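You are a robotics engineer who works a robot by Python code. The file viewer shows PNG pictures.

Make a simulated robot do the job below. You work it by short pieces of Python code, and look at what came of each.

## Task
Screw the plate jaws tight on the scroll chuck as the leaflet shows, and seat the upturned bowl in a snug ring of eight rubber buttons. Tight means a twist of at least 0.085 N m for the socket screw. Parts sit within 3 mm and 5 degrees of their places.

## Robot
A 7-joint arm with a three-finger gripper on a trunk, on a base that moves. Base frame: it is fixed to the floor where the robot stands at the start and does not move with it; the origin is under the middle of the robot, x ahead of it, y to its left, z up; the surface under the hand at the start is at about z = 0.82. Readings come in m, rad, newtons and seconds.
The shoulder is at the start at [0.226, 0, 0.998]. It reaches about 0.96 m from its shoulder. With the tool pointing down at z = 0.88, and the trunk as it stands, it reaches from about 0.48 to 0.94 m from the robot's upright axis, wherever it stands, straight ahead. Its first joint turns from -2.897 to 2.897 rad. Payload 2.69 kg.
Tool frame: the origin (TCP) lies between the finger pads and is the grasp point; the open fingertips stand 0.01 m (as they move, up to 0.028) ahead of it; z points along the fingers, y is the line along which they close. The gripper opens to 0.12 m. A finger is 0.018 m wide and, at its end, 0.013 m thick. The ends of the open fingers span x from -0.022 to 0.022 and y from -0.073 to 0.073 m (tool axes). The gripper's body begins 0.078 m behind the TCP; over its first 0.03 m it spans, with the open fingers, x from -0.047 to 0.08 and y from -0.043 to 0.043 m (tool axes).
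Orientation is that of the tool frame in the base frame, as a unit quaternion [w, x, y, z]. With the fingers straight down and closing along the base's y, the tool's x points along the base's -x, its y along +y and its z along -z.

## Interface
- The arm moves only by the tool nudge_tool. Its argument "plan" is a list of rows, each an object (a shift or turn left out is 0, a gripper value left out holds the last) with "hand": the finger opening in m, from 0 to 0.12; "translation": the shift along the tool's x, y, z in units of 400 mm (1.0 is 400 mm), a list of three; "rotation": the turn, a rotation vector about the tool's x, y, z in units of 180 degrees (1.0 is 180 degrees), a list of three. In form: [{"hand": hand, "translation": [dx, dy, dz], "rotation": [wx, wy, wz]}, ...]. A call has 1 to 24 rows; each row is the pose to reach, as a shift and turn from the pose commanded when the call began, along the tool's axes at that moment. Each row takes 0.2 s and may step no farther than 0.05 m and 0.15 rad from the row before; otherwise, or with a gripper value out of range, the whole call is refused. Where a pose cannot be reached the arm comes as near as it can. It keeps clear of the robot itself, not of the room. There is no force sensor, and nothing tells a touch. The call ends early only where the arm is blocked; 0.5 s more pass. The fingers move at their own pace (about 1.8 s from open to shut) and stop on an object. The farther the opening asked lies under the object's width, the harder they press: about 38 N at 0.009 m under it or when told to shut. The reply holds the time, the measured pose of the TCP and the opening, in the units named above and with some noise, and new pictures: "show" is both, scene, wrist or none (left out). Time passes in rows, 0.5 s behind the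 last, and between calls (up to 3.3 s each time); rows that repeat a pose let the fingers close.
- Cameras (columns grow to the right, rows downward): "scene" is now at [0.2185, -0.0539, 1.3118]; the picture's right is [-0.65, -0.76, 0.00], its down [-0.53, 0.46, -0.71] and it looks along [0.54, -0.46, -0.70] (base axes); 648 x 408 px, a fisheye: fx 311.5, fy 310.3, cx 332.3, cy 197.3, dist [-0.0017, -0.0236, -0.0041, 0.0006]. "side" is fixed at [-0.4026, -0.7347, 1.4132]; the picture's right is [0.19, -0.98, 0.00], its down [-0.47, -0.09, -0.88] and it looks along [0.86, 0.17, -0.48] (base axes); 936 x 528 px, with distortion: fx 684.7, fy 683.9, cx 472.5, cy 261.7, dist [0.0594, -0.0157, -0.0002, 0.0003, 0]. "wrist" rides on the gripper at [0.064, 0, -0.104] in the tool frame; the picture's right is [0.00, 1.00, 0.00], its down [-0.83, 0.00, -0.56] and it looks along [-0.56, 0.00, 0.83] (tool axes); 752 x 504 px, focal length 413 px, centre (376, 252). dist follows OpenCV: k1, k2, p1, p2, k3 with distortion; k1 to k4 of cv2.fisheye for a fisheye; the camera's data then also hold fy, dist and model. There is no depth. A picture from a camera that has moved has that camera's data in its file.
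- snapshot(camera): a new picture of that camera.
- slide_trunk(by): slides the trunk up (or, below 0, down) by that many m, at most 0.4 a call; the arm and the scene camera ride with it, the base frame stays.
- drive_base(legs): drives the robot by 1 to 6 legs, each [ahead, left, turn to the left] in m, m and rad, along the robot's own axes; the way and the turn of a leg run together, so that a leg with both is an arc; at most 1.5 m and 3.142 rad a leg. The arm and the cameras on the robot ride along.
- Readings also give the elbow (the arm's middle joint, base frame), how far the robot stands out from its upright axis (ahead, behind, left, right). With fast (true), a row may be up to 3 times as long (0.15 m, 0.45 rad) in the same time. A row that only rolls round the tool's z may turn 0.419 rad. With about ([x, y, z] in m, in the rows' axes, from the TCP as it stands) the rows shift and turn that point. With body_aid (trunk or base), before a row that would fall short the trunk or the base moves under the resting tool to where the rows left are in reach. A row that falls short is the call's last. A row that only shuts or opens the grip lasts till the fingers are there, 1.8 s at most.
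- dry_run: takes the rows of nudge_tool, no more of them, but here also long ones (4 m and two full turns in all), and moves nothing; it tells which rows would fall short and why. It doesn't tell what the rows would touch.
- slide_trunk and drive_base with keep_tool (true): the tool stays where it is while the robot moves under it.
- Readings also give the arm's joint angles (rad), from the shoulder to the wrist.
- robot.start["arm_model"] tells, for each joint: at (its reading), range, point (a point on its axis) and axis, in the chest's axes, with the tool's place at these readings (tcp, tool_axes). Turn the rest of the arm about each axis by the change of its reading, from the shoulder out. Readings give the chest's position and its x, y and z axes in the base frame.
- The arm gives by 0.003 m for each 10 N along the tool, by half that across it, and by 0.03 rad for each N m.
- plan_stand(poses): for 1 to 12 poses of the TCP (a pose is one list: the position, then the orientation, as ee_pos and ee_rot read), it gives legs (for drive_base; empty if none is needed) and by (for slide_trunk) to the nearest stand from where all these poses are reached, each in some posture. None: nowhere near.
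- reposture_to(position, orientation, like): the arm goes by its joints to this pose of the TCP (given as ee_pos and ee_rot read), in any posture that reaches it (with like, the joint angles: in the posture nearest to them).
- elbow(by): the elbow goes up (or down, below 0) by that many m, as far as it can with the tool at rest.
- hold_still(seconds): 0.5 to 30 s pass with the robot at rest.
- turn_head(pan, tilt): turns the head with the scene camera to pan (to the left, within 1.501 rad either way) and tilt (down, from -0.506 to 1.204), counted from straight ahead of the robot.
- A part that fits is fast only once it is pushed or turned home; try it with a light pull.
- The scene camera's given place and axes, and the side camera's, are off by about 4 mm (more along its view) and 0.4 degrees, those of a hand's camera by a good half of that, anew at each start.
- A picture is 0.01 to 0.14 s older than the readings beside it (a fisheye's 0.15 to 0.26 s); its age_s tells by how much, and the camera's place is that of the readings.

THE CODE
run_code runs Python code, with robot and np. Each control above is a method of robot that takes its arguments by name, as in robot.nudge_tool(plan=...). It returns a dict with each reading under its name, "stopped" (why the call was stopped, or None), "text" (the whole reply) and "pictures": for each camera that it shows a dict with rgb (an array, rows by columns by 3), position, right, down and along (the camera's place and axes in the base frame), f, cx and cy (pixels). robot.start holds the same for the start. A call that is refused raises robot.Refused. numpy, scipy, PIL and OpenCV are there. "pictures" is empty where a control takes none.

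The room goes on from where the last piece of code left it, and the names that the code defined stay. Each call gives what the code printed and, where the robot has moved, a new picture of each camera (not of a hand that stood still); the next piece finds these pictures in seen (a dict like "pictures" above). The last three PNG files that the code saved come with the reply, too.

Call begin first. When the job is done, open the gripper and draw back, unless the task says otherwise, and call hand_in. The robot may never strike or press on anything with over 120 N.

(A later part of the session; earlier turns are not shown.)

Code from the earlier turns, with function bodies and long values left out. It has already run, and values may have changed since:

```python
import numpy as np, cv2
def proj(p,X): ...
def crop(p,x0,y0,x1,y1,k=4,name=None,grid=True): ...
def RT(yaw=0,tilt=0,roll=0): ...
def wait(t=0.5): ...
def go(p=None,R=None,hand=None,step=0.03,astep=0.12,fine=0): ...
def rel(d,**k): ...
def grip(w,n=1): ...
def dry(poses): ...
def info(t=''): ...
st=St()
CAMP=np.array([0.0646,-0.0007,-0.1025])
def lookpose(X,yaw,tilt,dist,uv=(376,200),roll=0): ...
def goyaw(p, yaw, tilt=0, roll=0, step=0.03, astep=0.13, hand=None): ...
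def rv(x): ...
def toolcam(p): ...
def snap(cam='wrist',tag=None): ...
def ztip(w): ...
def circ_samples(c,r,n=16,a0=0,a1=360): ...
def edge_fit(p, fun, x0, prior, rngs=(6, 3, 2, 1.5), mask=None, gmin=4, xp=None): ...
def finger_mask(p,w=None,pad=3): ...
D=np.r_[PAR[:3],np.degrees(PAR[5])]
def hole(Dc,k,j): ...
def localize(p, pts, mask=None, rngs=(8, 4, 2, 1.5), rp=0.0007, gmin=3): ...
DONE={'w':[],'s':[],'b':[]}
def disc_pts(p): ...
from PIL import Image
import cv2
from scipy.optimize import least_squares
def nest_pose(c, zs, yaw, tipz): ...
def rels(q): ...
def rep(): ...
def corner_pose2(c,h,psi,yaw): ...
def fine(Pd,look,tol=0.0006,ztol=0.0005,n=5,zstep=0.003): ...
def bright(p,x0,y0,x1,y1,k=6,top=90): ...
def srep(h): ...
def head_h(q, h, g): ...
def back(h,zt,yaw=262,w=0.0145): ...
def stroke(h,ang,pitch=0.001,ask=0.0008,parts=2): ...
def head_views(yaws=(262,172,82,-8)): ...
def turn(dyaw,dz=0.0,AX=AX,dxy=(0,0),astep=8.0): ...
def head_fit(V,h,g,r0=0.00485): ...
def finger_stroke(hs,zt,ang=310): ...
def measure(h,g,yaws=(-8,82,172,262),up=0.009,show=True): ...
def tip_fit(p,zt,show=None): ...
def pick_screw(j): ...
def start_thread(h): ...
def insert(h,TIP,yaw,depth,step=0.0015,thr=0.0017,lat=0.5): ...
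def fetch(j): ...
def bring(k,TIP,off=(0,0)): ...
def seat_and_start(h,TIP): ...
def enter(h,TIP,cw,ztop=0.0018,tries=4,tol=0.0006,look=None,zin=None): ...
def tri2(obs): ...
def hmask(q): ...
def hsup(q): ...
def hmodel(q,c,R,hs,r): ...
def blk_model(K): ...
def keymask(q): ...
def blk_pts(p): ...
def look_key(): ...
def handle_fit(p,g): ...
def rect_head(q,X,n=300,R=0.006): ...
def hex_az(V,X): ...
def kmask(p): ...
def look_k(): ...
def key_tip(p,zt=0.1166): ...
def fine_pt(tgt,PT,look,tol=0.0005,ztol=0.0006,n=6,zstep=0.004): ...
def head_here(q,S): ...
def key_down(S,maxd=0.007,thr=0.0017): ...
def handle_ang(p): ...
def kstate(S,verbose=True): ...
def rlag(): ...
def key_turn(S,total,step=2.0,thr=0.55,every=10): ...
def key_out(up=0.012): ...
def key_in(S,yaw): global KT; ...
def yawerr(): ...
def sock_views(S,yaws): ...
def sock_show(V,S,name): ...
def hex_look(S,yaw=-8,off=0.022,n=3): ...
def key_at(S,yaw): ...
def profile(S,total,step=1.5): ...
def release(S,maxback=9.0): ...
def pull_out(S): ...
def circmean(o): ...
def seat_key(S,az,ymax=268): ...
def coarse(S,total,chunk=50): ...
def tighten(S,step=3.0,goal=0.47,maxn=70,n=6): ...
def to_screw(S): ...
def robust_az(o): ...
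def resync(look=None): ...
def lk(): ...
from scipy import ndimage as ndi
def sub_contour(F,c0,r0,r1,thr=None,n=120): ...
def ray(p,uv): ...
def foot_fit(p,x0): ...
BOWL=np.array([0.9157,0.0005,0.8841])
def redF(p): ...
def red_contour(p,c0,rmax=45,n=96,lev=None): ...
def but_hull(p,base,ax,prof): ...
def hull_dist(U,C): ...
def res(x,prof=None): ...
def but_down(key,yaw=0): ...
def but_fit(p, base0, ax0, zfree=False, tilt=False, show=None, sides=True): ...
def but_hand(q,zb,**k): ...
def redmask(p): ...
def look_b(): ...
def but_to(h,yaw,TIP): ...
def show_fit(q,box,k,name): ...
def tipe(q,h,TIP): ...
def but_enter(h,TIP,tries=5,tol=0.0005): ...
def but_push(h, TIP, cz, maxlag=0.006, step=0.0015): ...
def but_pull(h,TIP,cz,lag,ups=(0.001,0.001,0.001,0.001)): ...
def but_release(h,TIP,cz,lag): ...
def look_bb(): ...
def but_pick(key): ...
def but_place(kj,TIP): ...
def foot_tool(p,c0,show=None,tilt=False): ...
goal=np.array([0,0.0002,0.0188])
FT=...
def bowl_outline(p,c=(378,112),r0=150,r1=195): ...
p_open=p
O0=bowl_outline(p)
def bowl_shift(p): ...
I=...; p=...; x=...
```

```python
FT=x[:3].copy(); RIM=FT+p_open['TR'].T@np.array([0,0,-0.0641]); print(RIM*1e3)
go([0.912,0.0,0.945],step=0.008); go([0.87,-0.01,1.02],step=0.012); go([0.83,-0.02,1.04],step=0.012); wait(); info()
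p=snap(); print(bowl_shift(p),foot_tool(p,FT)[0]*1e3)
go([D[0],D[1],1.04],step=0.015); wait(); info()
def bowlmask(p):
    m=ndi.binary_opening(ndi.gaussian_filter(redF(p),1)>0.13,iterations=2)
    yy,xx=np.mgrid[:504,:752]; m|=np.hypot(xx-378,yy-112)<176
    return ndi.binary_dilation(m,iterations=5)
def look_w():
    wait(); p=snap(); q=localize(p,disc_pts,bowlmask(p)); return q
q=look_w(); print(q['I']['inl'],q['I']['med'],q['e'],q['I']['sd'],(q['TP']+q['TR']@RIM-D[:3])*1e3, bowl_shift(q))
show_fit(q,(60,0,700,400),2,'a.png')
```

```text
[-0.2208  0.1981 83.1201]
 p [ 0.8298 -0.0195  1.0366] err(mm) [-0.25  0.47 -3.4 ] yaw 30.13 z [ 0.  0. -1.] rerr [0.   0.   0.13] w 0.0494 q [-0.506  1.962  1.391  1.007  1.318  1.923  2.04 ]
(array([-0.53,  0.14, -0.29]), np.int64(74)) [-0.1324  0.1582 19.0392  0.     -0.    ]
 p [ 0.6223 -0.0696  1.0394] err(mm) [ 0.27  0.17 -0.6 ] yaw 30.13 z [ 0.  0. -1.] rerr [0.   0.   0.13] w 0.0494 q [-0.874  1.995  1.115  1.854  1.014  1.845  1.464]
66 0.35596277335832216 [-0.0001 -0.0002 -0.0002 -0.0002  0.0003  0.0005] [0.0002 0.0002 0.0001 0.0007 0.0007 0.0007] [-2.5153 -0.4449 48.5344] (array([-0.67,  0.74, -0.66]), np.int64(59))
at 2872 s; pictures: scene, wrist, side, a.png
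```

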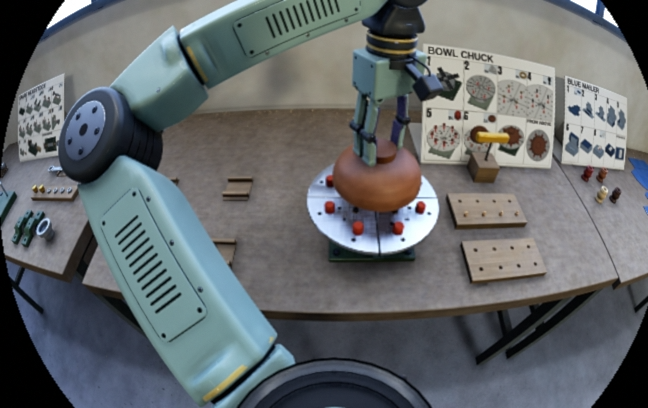

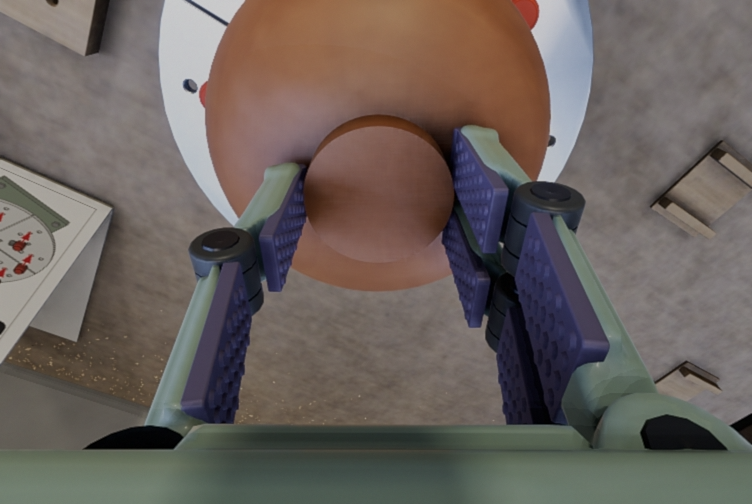

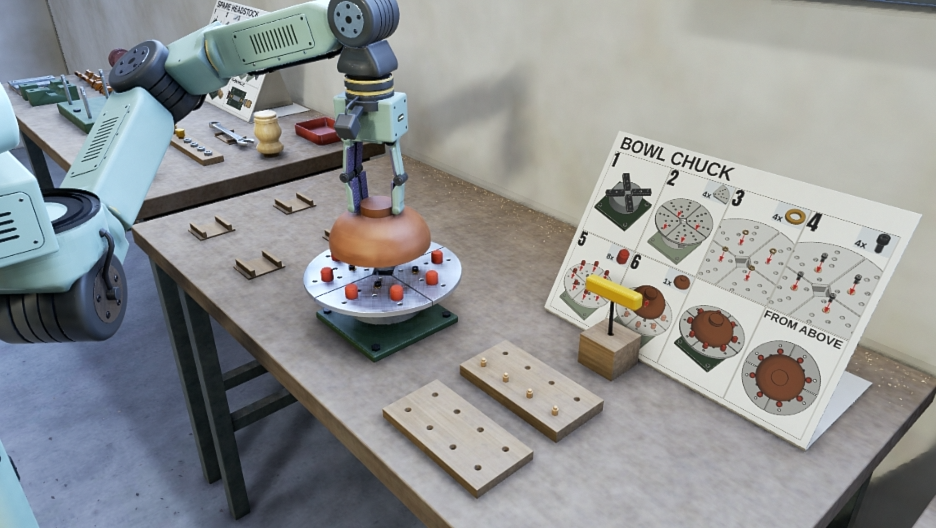

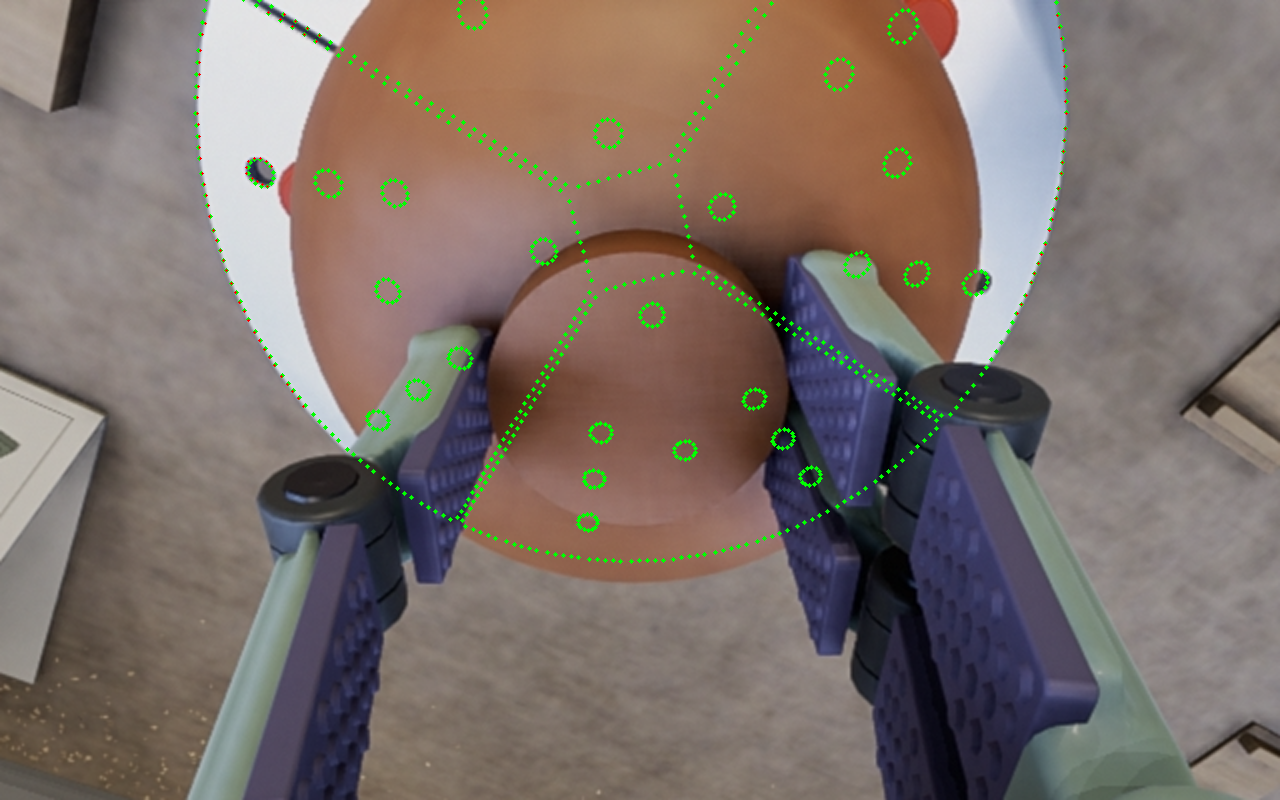

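```python
HC=np.mean([hole(D,*kj) for kj in DONE['b']],0); print(HC)
def look_w():
    wait(); p=snap(); q=localize(p,disc_pts,bowlmask(p)); assert q['I']['inl']>40 and np.linalg.norm(q['e'][:3])<0.004,(q['I']['inl'],q['e']); return q
rel([0.0025,0.0004,-0.022],step=0.004)
q,d=fine_pt(HC+[0,0,0.0195],RIM,look_w,tol=0.0005,ztol=0.0009,n=8)
print(q['I']['inl'],q['I']['med'],q['e'],bowl_shift(q),foot_tool(q,FT)[0]*1e3); info()
show_fit(q,(60,0,700,400),2,'a.png')
s=snap('side'); crop(s,290,180,480,340,6,'b.png')
```

```text
[ 0.6221 -0.0698  0.9075]
  need [-1.81  0.6  -7.61]
  need [ 0.39 -0.19 -2.53]
  need [ 0.78 -0.08 -0.77]
  need [ 0.72 -0.09 -0.25]
  need [ 0.71 -0.09 -0.27]
  need [-0.4   1.01  0.17]
  need [-0.37 -0.15  0.74]
103 0.3063399161335204 [-0.0001 -0.0003 -0.0002 -0.0003  0.0006  0.0006] (array([-0.6 ,  0.45, -0.82]), np.int64(53)) [-0.1357  0.1543 19.0099  0.     -0.    ]
 p [ 0.6251 -0.0685  1.0096] err(mm) [ 1.04 -0.1  -1.4 ] yaw 30.13 z [ 0.  0. -1.] rerr [0.   0.   0.13] w 0.0494 q [-0.88   1.955  1.155  1.904  1.058  1.805  1.454]
at 2881 s; pictures: scene, wrist, side, a.png, b.png
```

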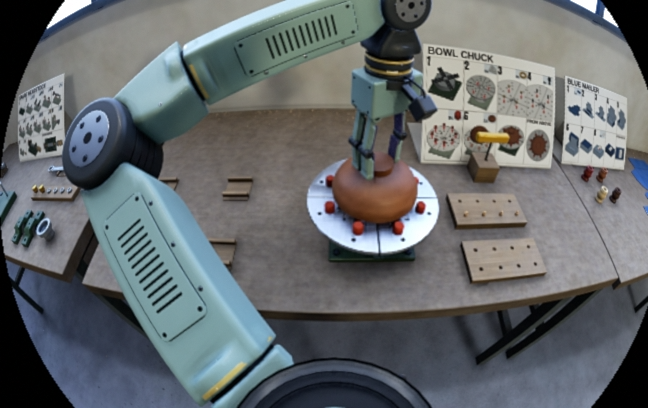

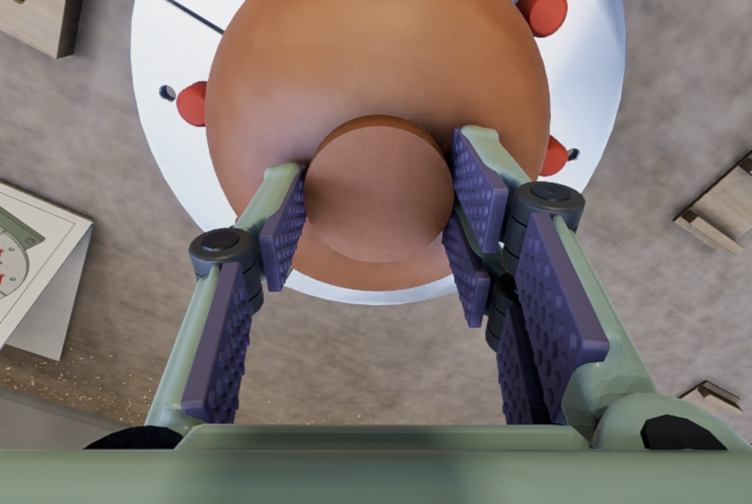

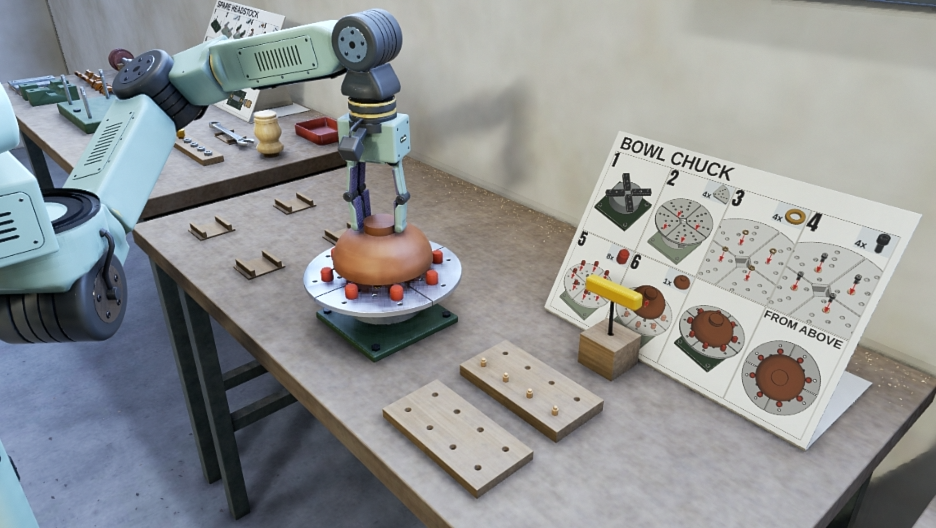

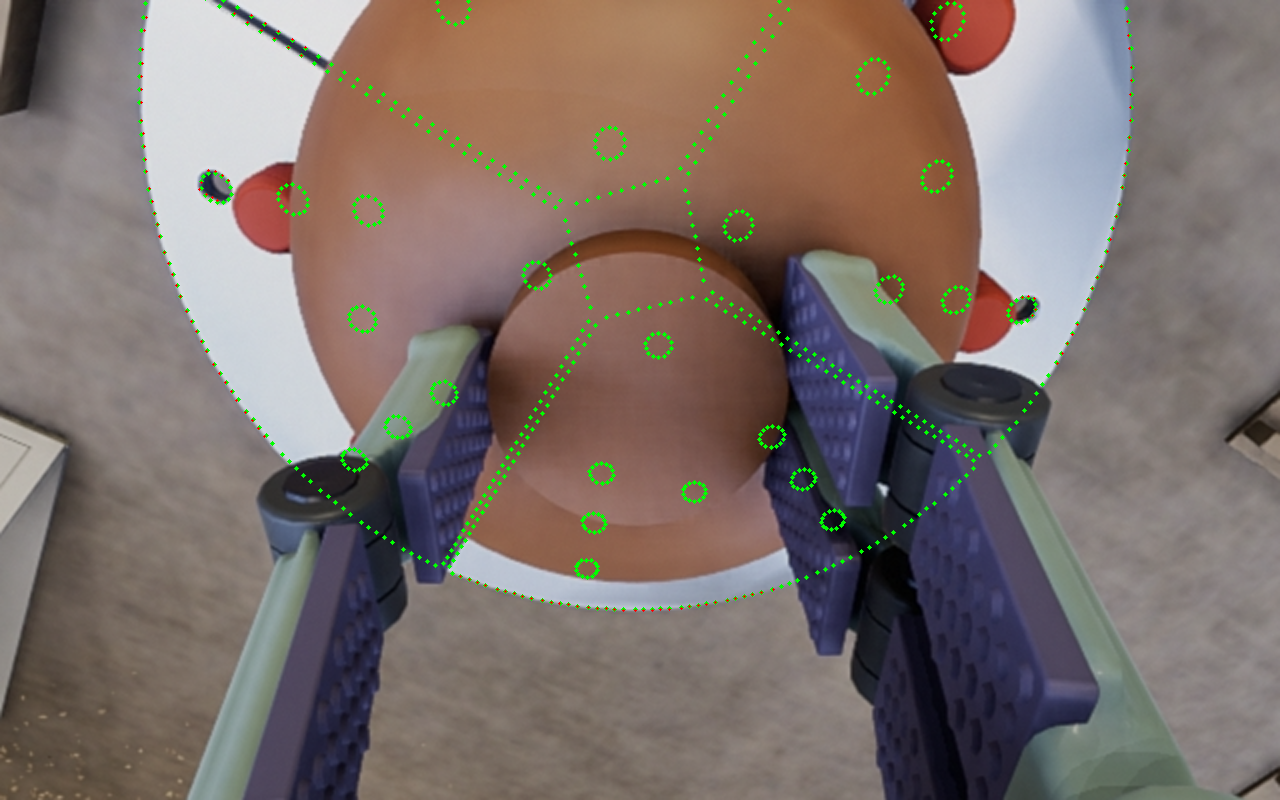

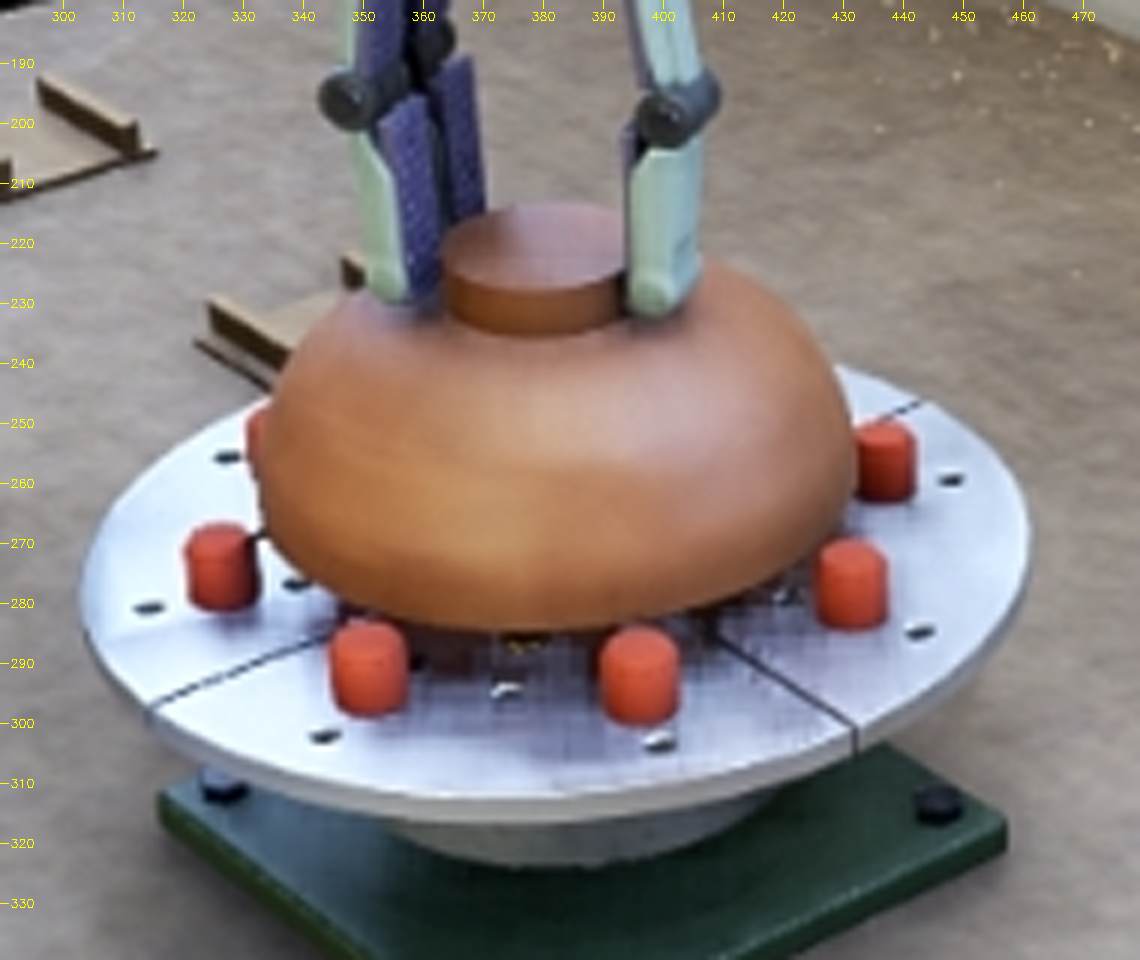

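```python
e=tipe(q,HC,RIM); cz=st.cp[2]-e[2]; zs=[e[2]]
for i in range(18):
    m=np.r_[np.where((abs(e[:2])>0.0007)&(e[2]>0.0135),-e[:2]*0.5,0),-0.0015]
    rel(m,step=0.001); q=look_w(); e=tipe(q,HC,RIM); lag=e[2]-(st.cp[2]-cz); zs.append(e[2])
    print('rim',np.round(e*1e3,2),'lag %.1f'%(lag*1e3),st.w,q['I']['inl'],bowl_shift(q)[0],np.round(foot_tool(q,FT)[0][:3]*1e3,2))
    if lag>0.003: break
s=snap('side'); crop(s,290,180,480,340,6,'b.png')
```

```text
rim [ 0.55 -0.52 17.52] lag 0.3 0.0494 106 [-0.58  0.45 -0.82] [-0.14  0.15 19.05]
rim [ 0.64 -0.54 16.01] lag 0.2 0.0494 107 [-0.66  0.48 -0.8 ] [-0.15  0.15 19.04]
rim [ 0.53 -0.51 14.6 ] lag 0.3 0.0494 105 [-0.65  0.48 -0.8 ] [-0.14  0.15 19.05]
rim [ 0.8   0.51 13.6 ] lag 0.8 0.0494 104 [-0.64  0.52 -0.78] [-0.13  0.16 19.02]
rim [ 0.88  0.61 12.05] lag 0.8 0.0494 101 [-0.61  0.52 -0.79] [-0.14  0.15 19.05]
rim [ 0.91  0.75 10.51] lag 0.7 0.0494 106 [-0.66  0.53 -0.77] [-0.14  0.15 19.05]
rim [ 0.92 -0.15  9.03] lag 0.8 0.0494 101 [-0.62  0.57 -0.76] [-0.14  0.16 19.04]
rim [0.6  0.76 7.58] lag 0.8 0.0494 102 [-0.7   0.49 -0.7 ] [-0.14  0.15 19.03]
rim [-0.22  0.79  5.91] lag 0.7 0.0494 103 [-0.61  0.53 -0.75] [-0.14  0.16 19.03]
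rim [-0.17  0.66  3.4 ] lag -0.4 0.0494 103 [-0.61  0.48 -0.82] [-0.13  0.16 19.01]
rim [-0.47  0.61  2.65] lag 0.4 0.0494 109 [-0.64  0.42 -0.75] [-0.14  0.15 19.02]
rim [-0.48  0.64  2.63] lag 1.9 0.0494 108 [-0.63  0.44 -0.79] [-0.14  0.16 19.04]
rim [0.2  0.46 2.62] lag 3.4 0.0494 107 [-0.53  0.34 -0.74] [-0.15  0.15 19.04]
at 2896 s; pictures: scene, wrist, side, b.png
```

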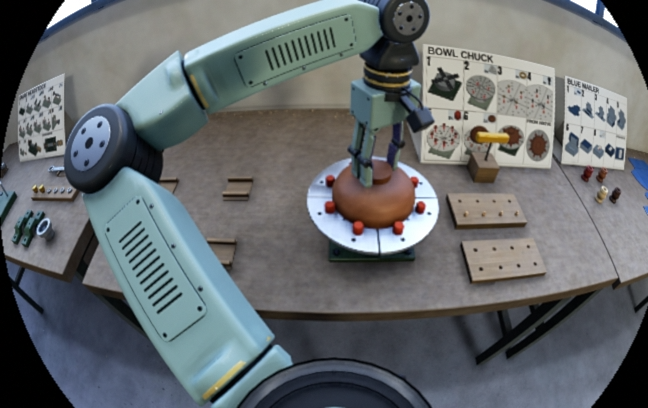

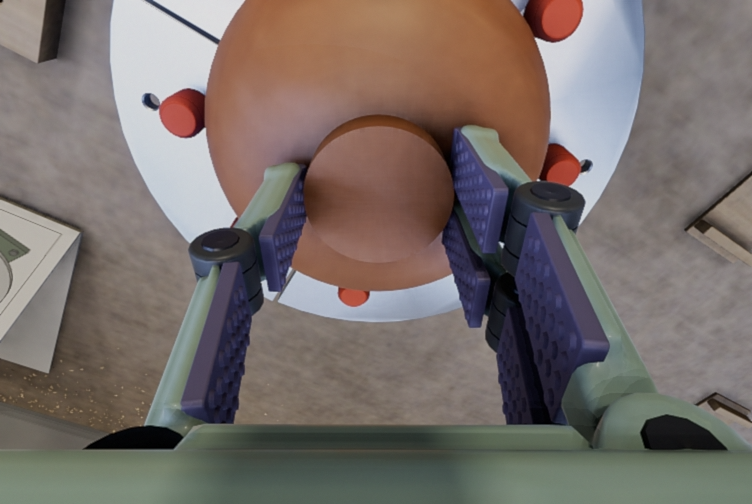

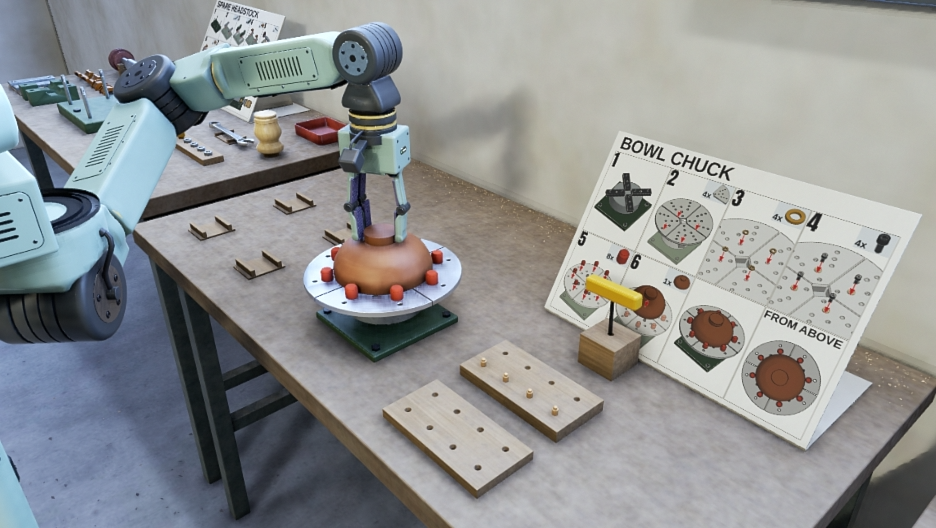

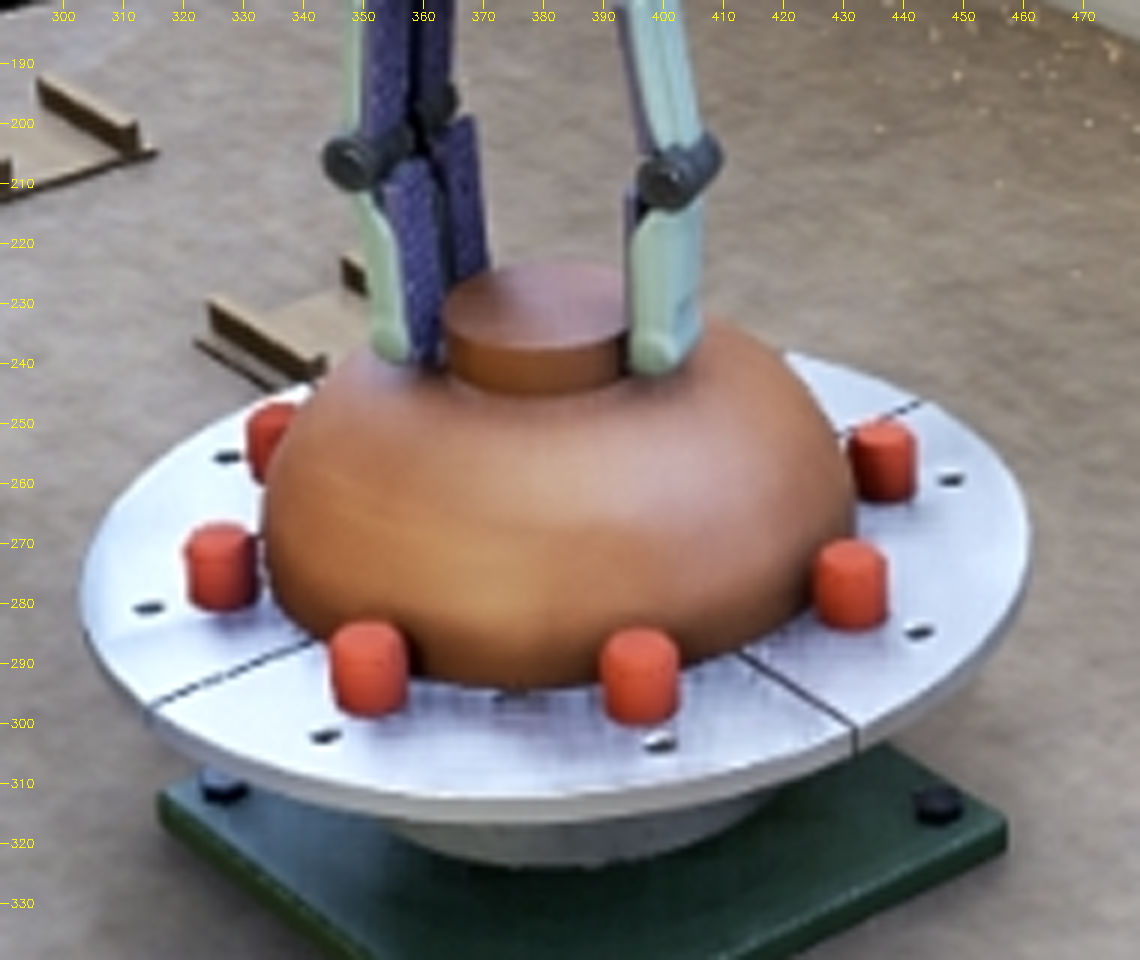

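```python
rel([0,0,0.0025],step=0.001); q=look_w(); print(np.round(tipe(q,HC,RIM)*1e3,2))
grip(0.070); q=look_w(); x,I=foot_tool(q,FT); print('foot after release',np.round((q['TP']+q['TR']@x[:3]-HC)*1e3,2),I['inl'])
rel([0,0,0.03],step=0.006); grip(0.12)
go([0.60,-0.075,1.07],step=0.015); wait(); p=snap()
def look_w2():
    wait(); p=snap(); m=ndi.binary_dilation(ndi.binary_opening(ndi.gaussian_filter(redF(p),1)>0.13,iterations=2),iterations=6)
    return localize(p,disc_pts,m)
q=look_w2(); print(q['I']['inl'],q['I']['med'],q['e'])
x,I=foot_tool(q,q['TR'].T@(HC+[0,0,0.0667]-q['TP'])); print('foot',np.round((q['TP']+q['TR']@x[:3]-HC)*1e3,2),I['inl'])
show_fit(q,(100,0,660,330),3,'a.png')
```

```text
[0.23 0.54 2.57]
foot after release [ 0.3  0.5 66.7] 70
233 0.2516821870952966 [-0.0014 -0.0016 -0.0003 -0.0009  0.0007  0.0012]
foot [ 0.42  0.81 66.26] 72
at 2904 s; pictures: scene, wrist, side, a.png
```

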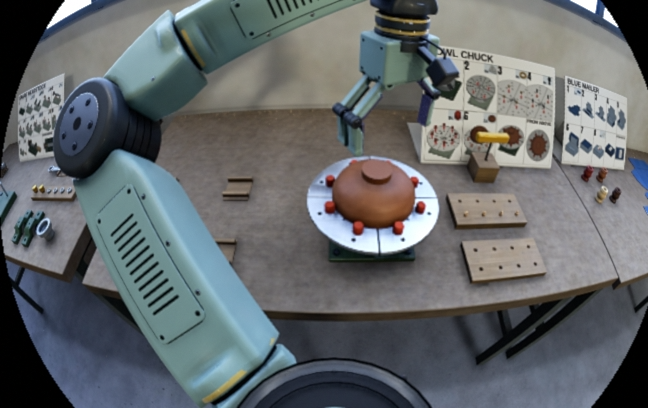

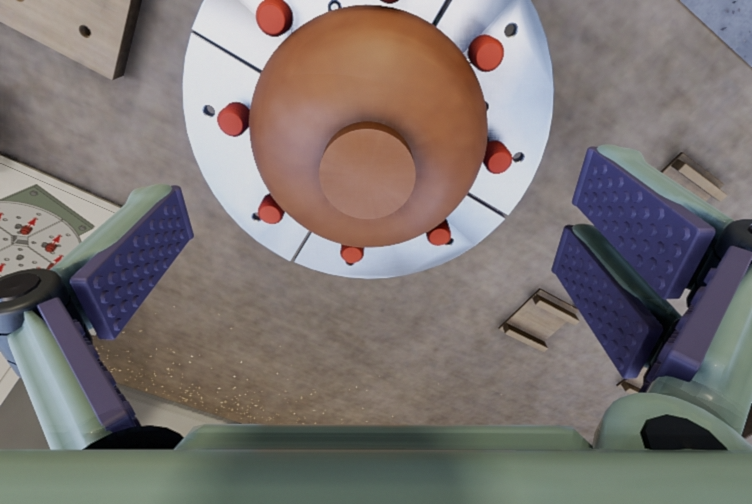

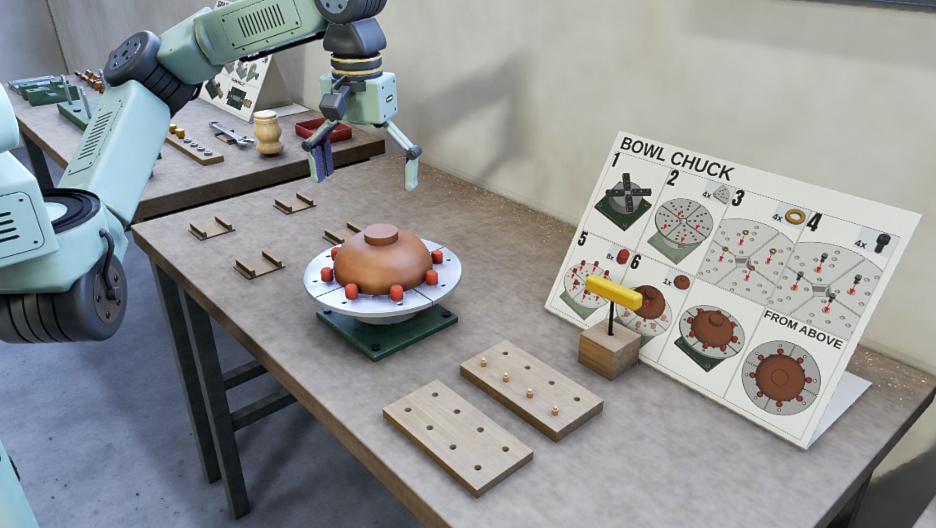

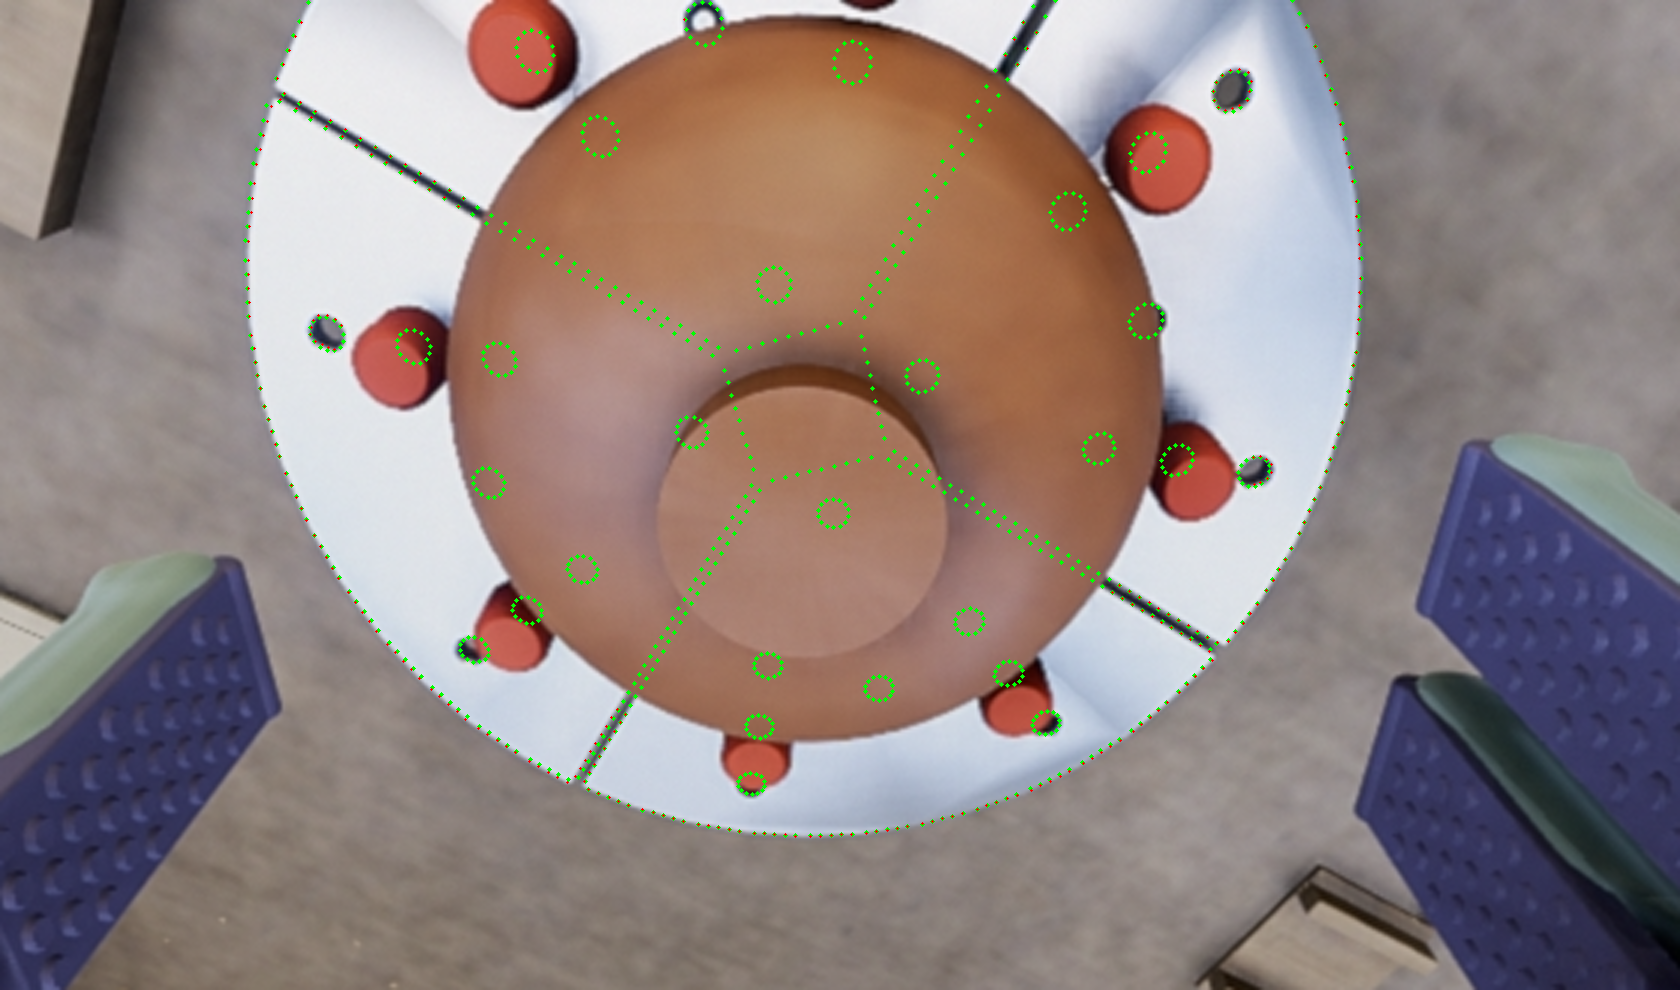

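```python
q_top=q
for yaw,tilt,dist,uv in [(90,35,0.22,(376,200)),(90,40,0.22,(376,230)),(90,45,0.22,(376,230))]:
    X=HC+[0,-0.074,0]; P,R=lookpose(X,yaw,tilt,dist,uv); cam=P+R@CAMP
    print(P,'cam',cam,'elev',np.degrees(np.arctan2(cam[2]-X[2],np.linalg.norm((cam-X)[:2]))),'tips',P+R@[0.022,0.07,0.012], 'body',P+R@[0.09,0,-0.078]); dry([(np.array([0.62,-0.24,1.06]),RT(90)),(P,R)])
```

```text
[ 0.6221 -0.2258  0.9649] cam [ 0.6228 -0.3375  1.0118] elev 28.31057286315159 tips [ 0.5521 -0.2369  0.9425] body [ 0.6221 -0.3442  0.9772]
[ 0.6222 -0.2362  0.9428] cam [ 0.6229 -0.3516  0.9798] elev 19.18065914050803 tips [ 0.5522 -0.2454  0.9195] body [ 0.6222 -0.3553  0.9447]
[ 0.6222 -0.2389  0.9346] cam [ 0.6229 -0.3571  0.9614] elev 14.180699352301298 tips [ 0.5522 -0.246   0.9106] body [ 0.6222 -0.3577  0.9261]
at 2904 s; pictures: scene, wrist, side
```

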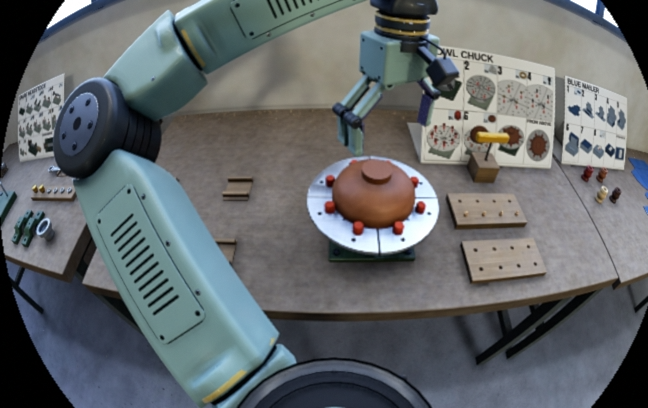

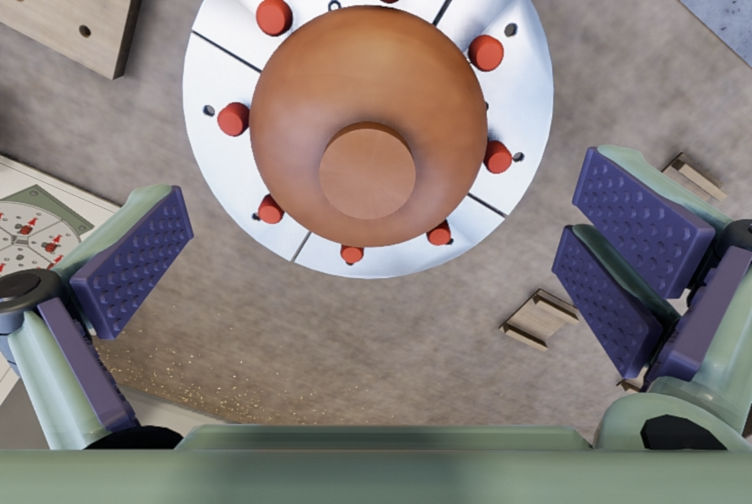

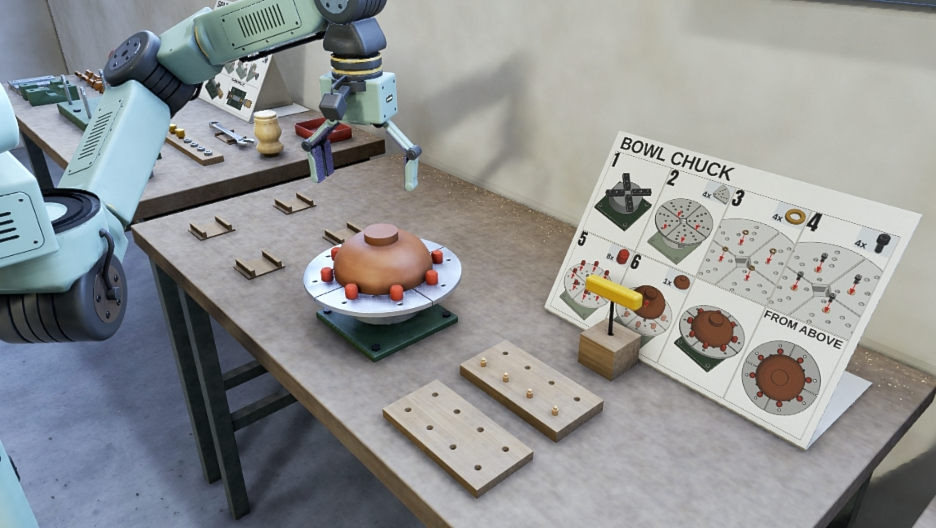

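```python
X=HC+[0,-0.074,0]; P,R=lookpose(X,90,40,0.22,(376,230))
r=dry([(np.array([0.62,-0.24,1.06]),RT(90)),(np.array([0.62,-0.24,1.02]),R),(P,R)]); print(r)
assert 'every row is in reach' in r
goyaw([0.62,-0.24,1.06],90,step=0.02)
goyaw([0.62,-0.24,1.02],90,tilt=40,step=0.02)
go(P,step=0.01); wait(); info()
q=look_w2(); print(q['I']['inl'],q['I']['med'],q['e']); q_low=q
crop(q,220,150,540,300,5,'a.png')
```

```text
would fall short: row 2, 3 (row 2: joint 2, 6 at its end (1 is at the shoulder); short by 0.017 m and 0.367 rad; another posture of the arm reaches the last pose; with body_aid the robot looks for a place from which the rows are in reach)
Traceback (most recent call last):
  File "code215", line 3, in <module>
    assert 'every row is in reach' in r
           ^^^^^^^^^^^^^^^^^^^^^^^^^^^^
AssertionError
at 2904 s; pictures: scene, wrist, side
```

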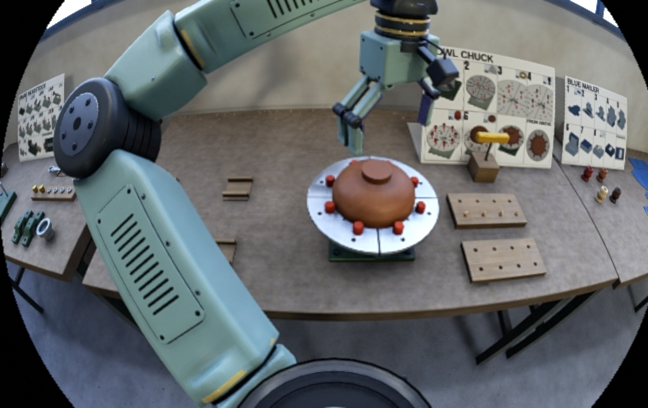

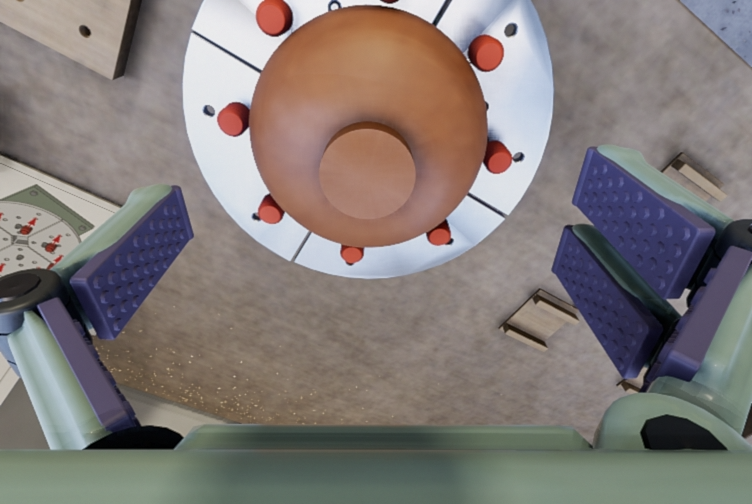

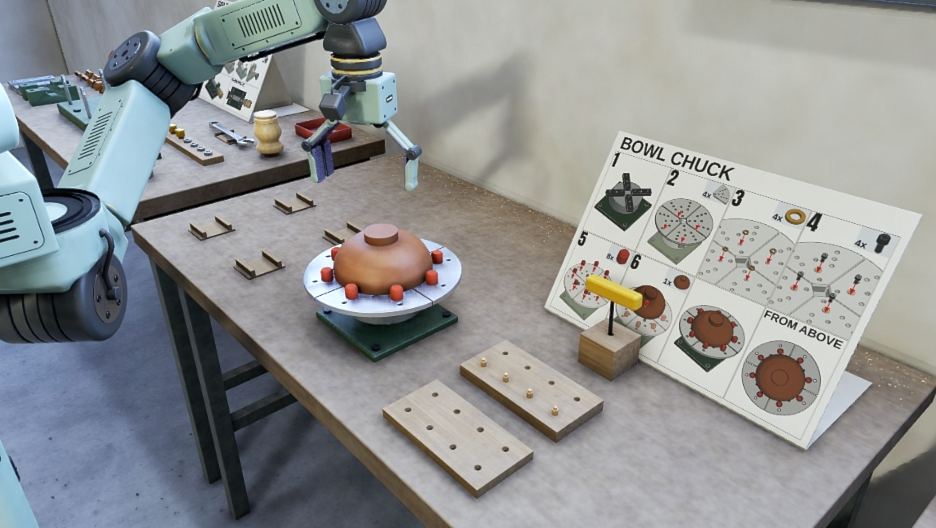

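```python
for yaw in (-90,-67,-45,-20,0,45):
    for tilt in (30,40):
        dv=np.array([np.cos(np.radians(yaw)),np.sin(np.radians(yaw)),0]); X=HC-0.074*dv; P,R=lookpose(X,yaw,tilt,0.22,(376,230))
        r=dry([(np.r_[P[:2],1.06],RT(yaw)),(np.r_[P[:2],1.02],R),(P,R)]); print(yaw,tilt,np.round(P,3),r[:130])
```

```text
-90 30 [0.622 0.089 0.958] would fall short: row 1, 2, 3 (row 1: joint 6, 7 at its end (1 is at the shoulder); short by 0.057 m and 0.698 rad; another postur
-90 40 [0.622 0.097 0.943] would fall short: row 1, 2, 3 (row 1: joint 6, 7 at its end (1 is at the shoulder); short by 0.06 m and 0.716 rad; another posture
-67 30 [0.56  0.076 0.958] would fall short: row 1, 2, 3 (row 1: joint 6, 7 at its end (1 is at the shoulder); short by 0.026 m and 0.279 rad; another postur
-67 40 [0.557 0.083 0.943] would fall short: row 1, 2, 3 (row 1: joint 6, 7 at its end (1 is at the shoulder); short by 0.029 m and 0.279 rad; another postur
-45 30 [0.51  0.042 0.958] every row is in reach
-45 40 [0.504 0.048 0.943] would fall short: row 3 (row 3: joint 4, 7 at its end (1 is at the shoulder); short by 0.024 m and 0.0 rad; the last pose is in re
-20 30 [ 0.473 -0.016  0.958] would fall short: row 2, 3 (row 2: joint 4 at its end (1 is at the shoulder); short by 0.004 m and 0.035 rad; the last pose is in 
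-20 40 [ 0.466 -0.013  0.943] would fall short: row 2, 3 (row 2: joint 4 at its end (1 is at the shoulder); short by 0.012 m and 0.192 rad; the last pose is in 
0 30 [ 0.463 -0.07   0.958] would fall short: row 3 (row 3: joint 4 at its end (1 is at the shoulder); short by 0.065 m and 0.035 rad; the last pose is in rea
0 40 [ 0.456 -0.07   0.943] would fall short: row 2, 3 (row 2: joint 4 at its end (1 is at the shoulder); short by 0.011 m and 0.192 rad; the last pose is in 
45 30 [ 0.51  -0.182  0.958] every row is in reach
45 40 [ 0.505 -0.188  0.943] would fall short: row 2, 3 (row 2: joint 2, 6 at its end (1 is at the shoulder); short by 0.011 m and 0.209 rad; another posture o
at 2904 s; pictures: scene, wrist, side
```

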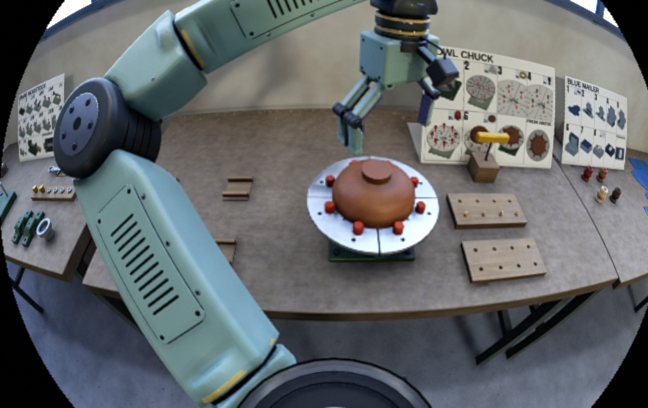

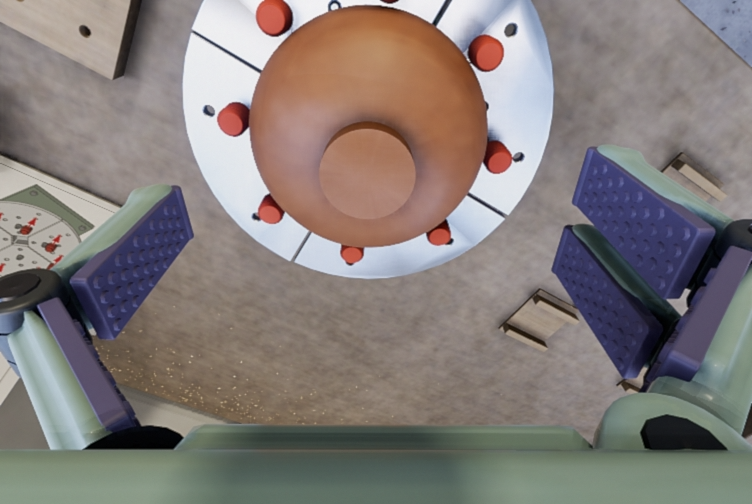

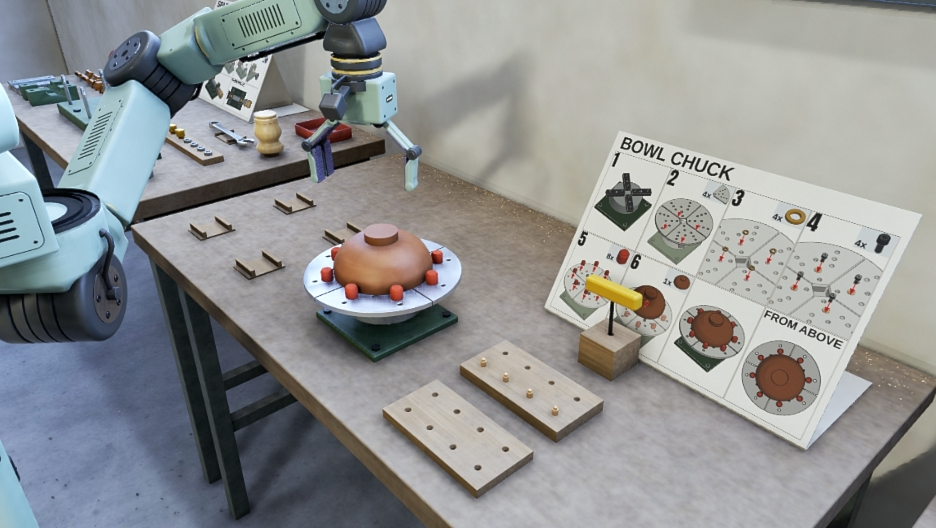

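```python
yaw,tilt=45,30
dv=np.array([np.cos(np.radians(yaw)),np.sin(np.radians(yaw)),0]); X=HC-0.074*dv; P,R=lookpose(X,yaw,tilt,0.22,(376,230))
goyaw(np.r_[P[:2],1.06],yaw,step=0.02)
goyaw(np.r_[P[:2],1.02],yaw,tilt=tilt,step=0.02)
go(P,step=0.01); wait(); info()
q=look_w2(); print(q['I']['inl'],q['I']['med'],q['e']); q_low=q
crop(q,220,170,540,320,5,'a.png')
A=np.radians(np.arange(150,301,2.))
k=5; x0,y0,x1,y1=220,170,540,320; im=cv2.resize(q['rgb'][y0:y1,x0:x1],None,fx=k,fy=k,interpolation=cv2.INTER_CUBIC)
for dz,col in ((0,(0,255,0)),(0.0026,(0,255,255))):
    for u in proj(q,HC+[0.0003,0.0006,dz]+0.0740*np.c_[np.cos(A),np.sin(A),0*A]): cv2.circle(im,(int((u[0]-x0+.5)*k),int((u[1]-y0+.5)*k)),2,col,-1)
Image.fromarray(im).save('b.png')
```

```text
p [ 0.5106 -0.1836  0.9554] err(mm) [ 0.78 -1.36 -2.9 ] yaw 45.25 z [ 0.3474  0.3545 -0.8681] rerr [-0.04  0.3   0.25] w 0.12 q [-0.365  2.107  1.293  2.251  1.211  1.904  0.461]
199 0.4038559145430173 [-0.0016 -0.0003 -0.0002 -0.0015  0.0002  0.0006]
at 2911 s; pictures: scene, wrist, side, a.png, b.png
```

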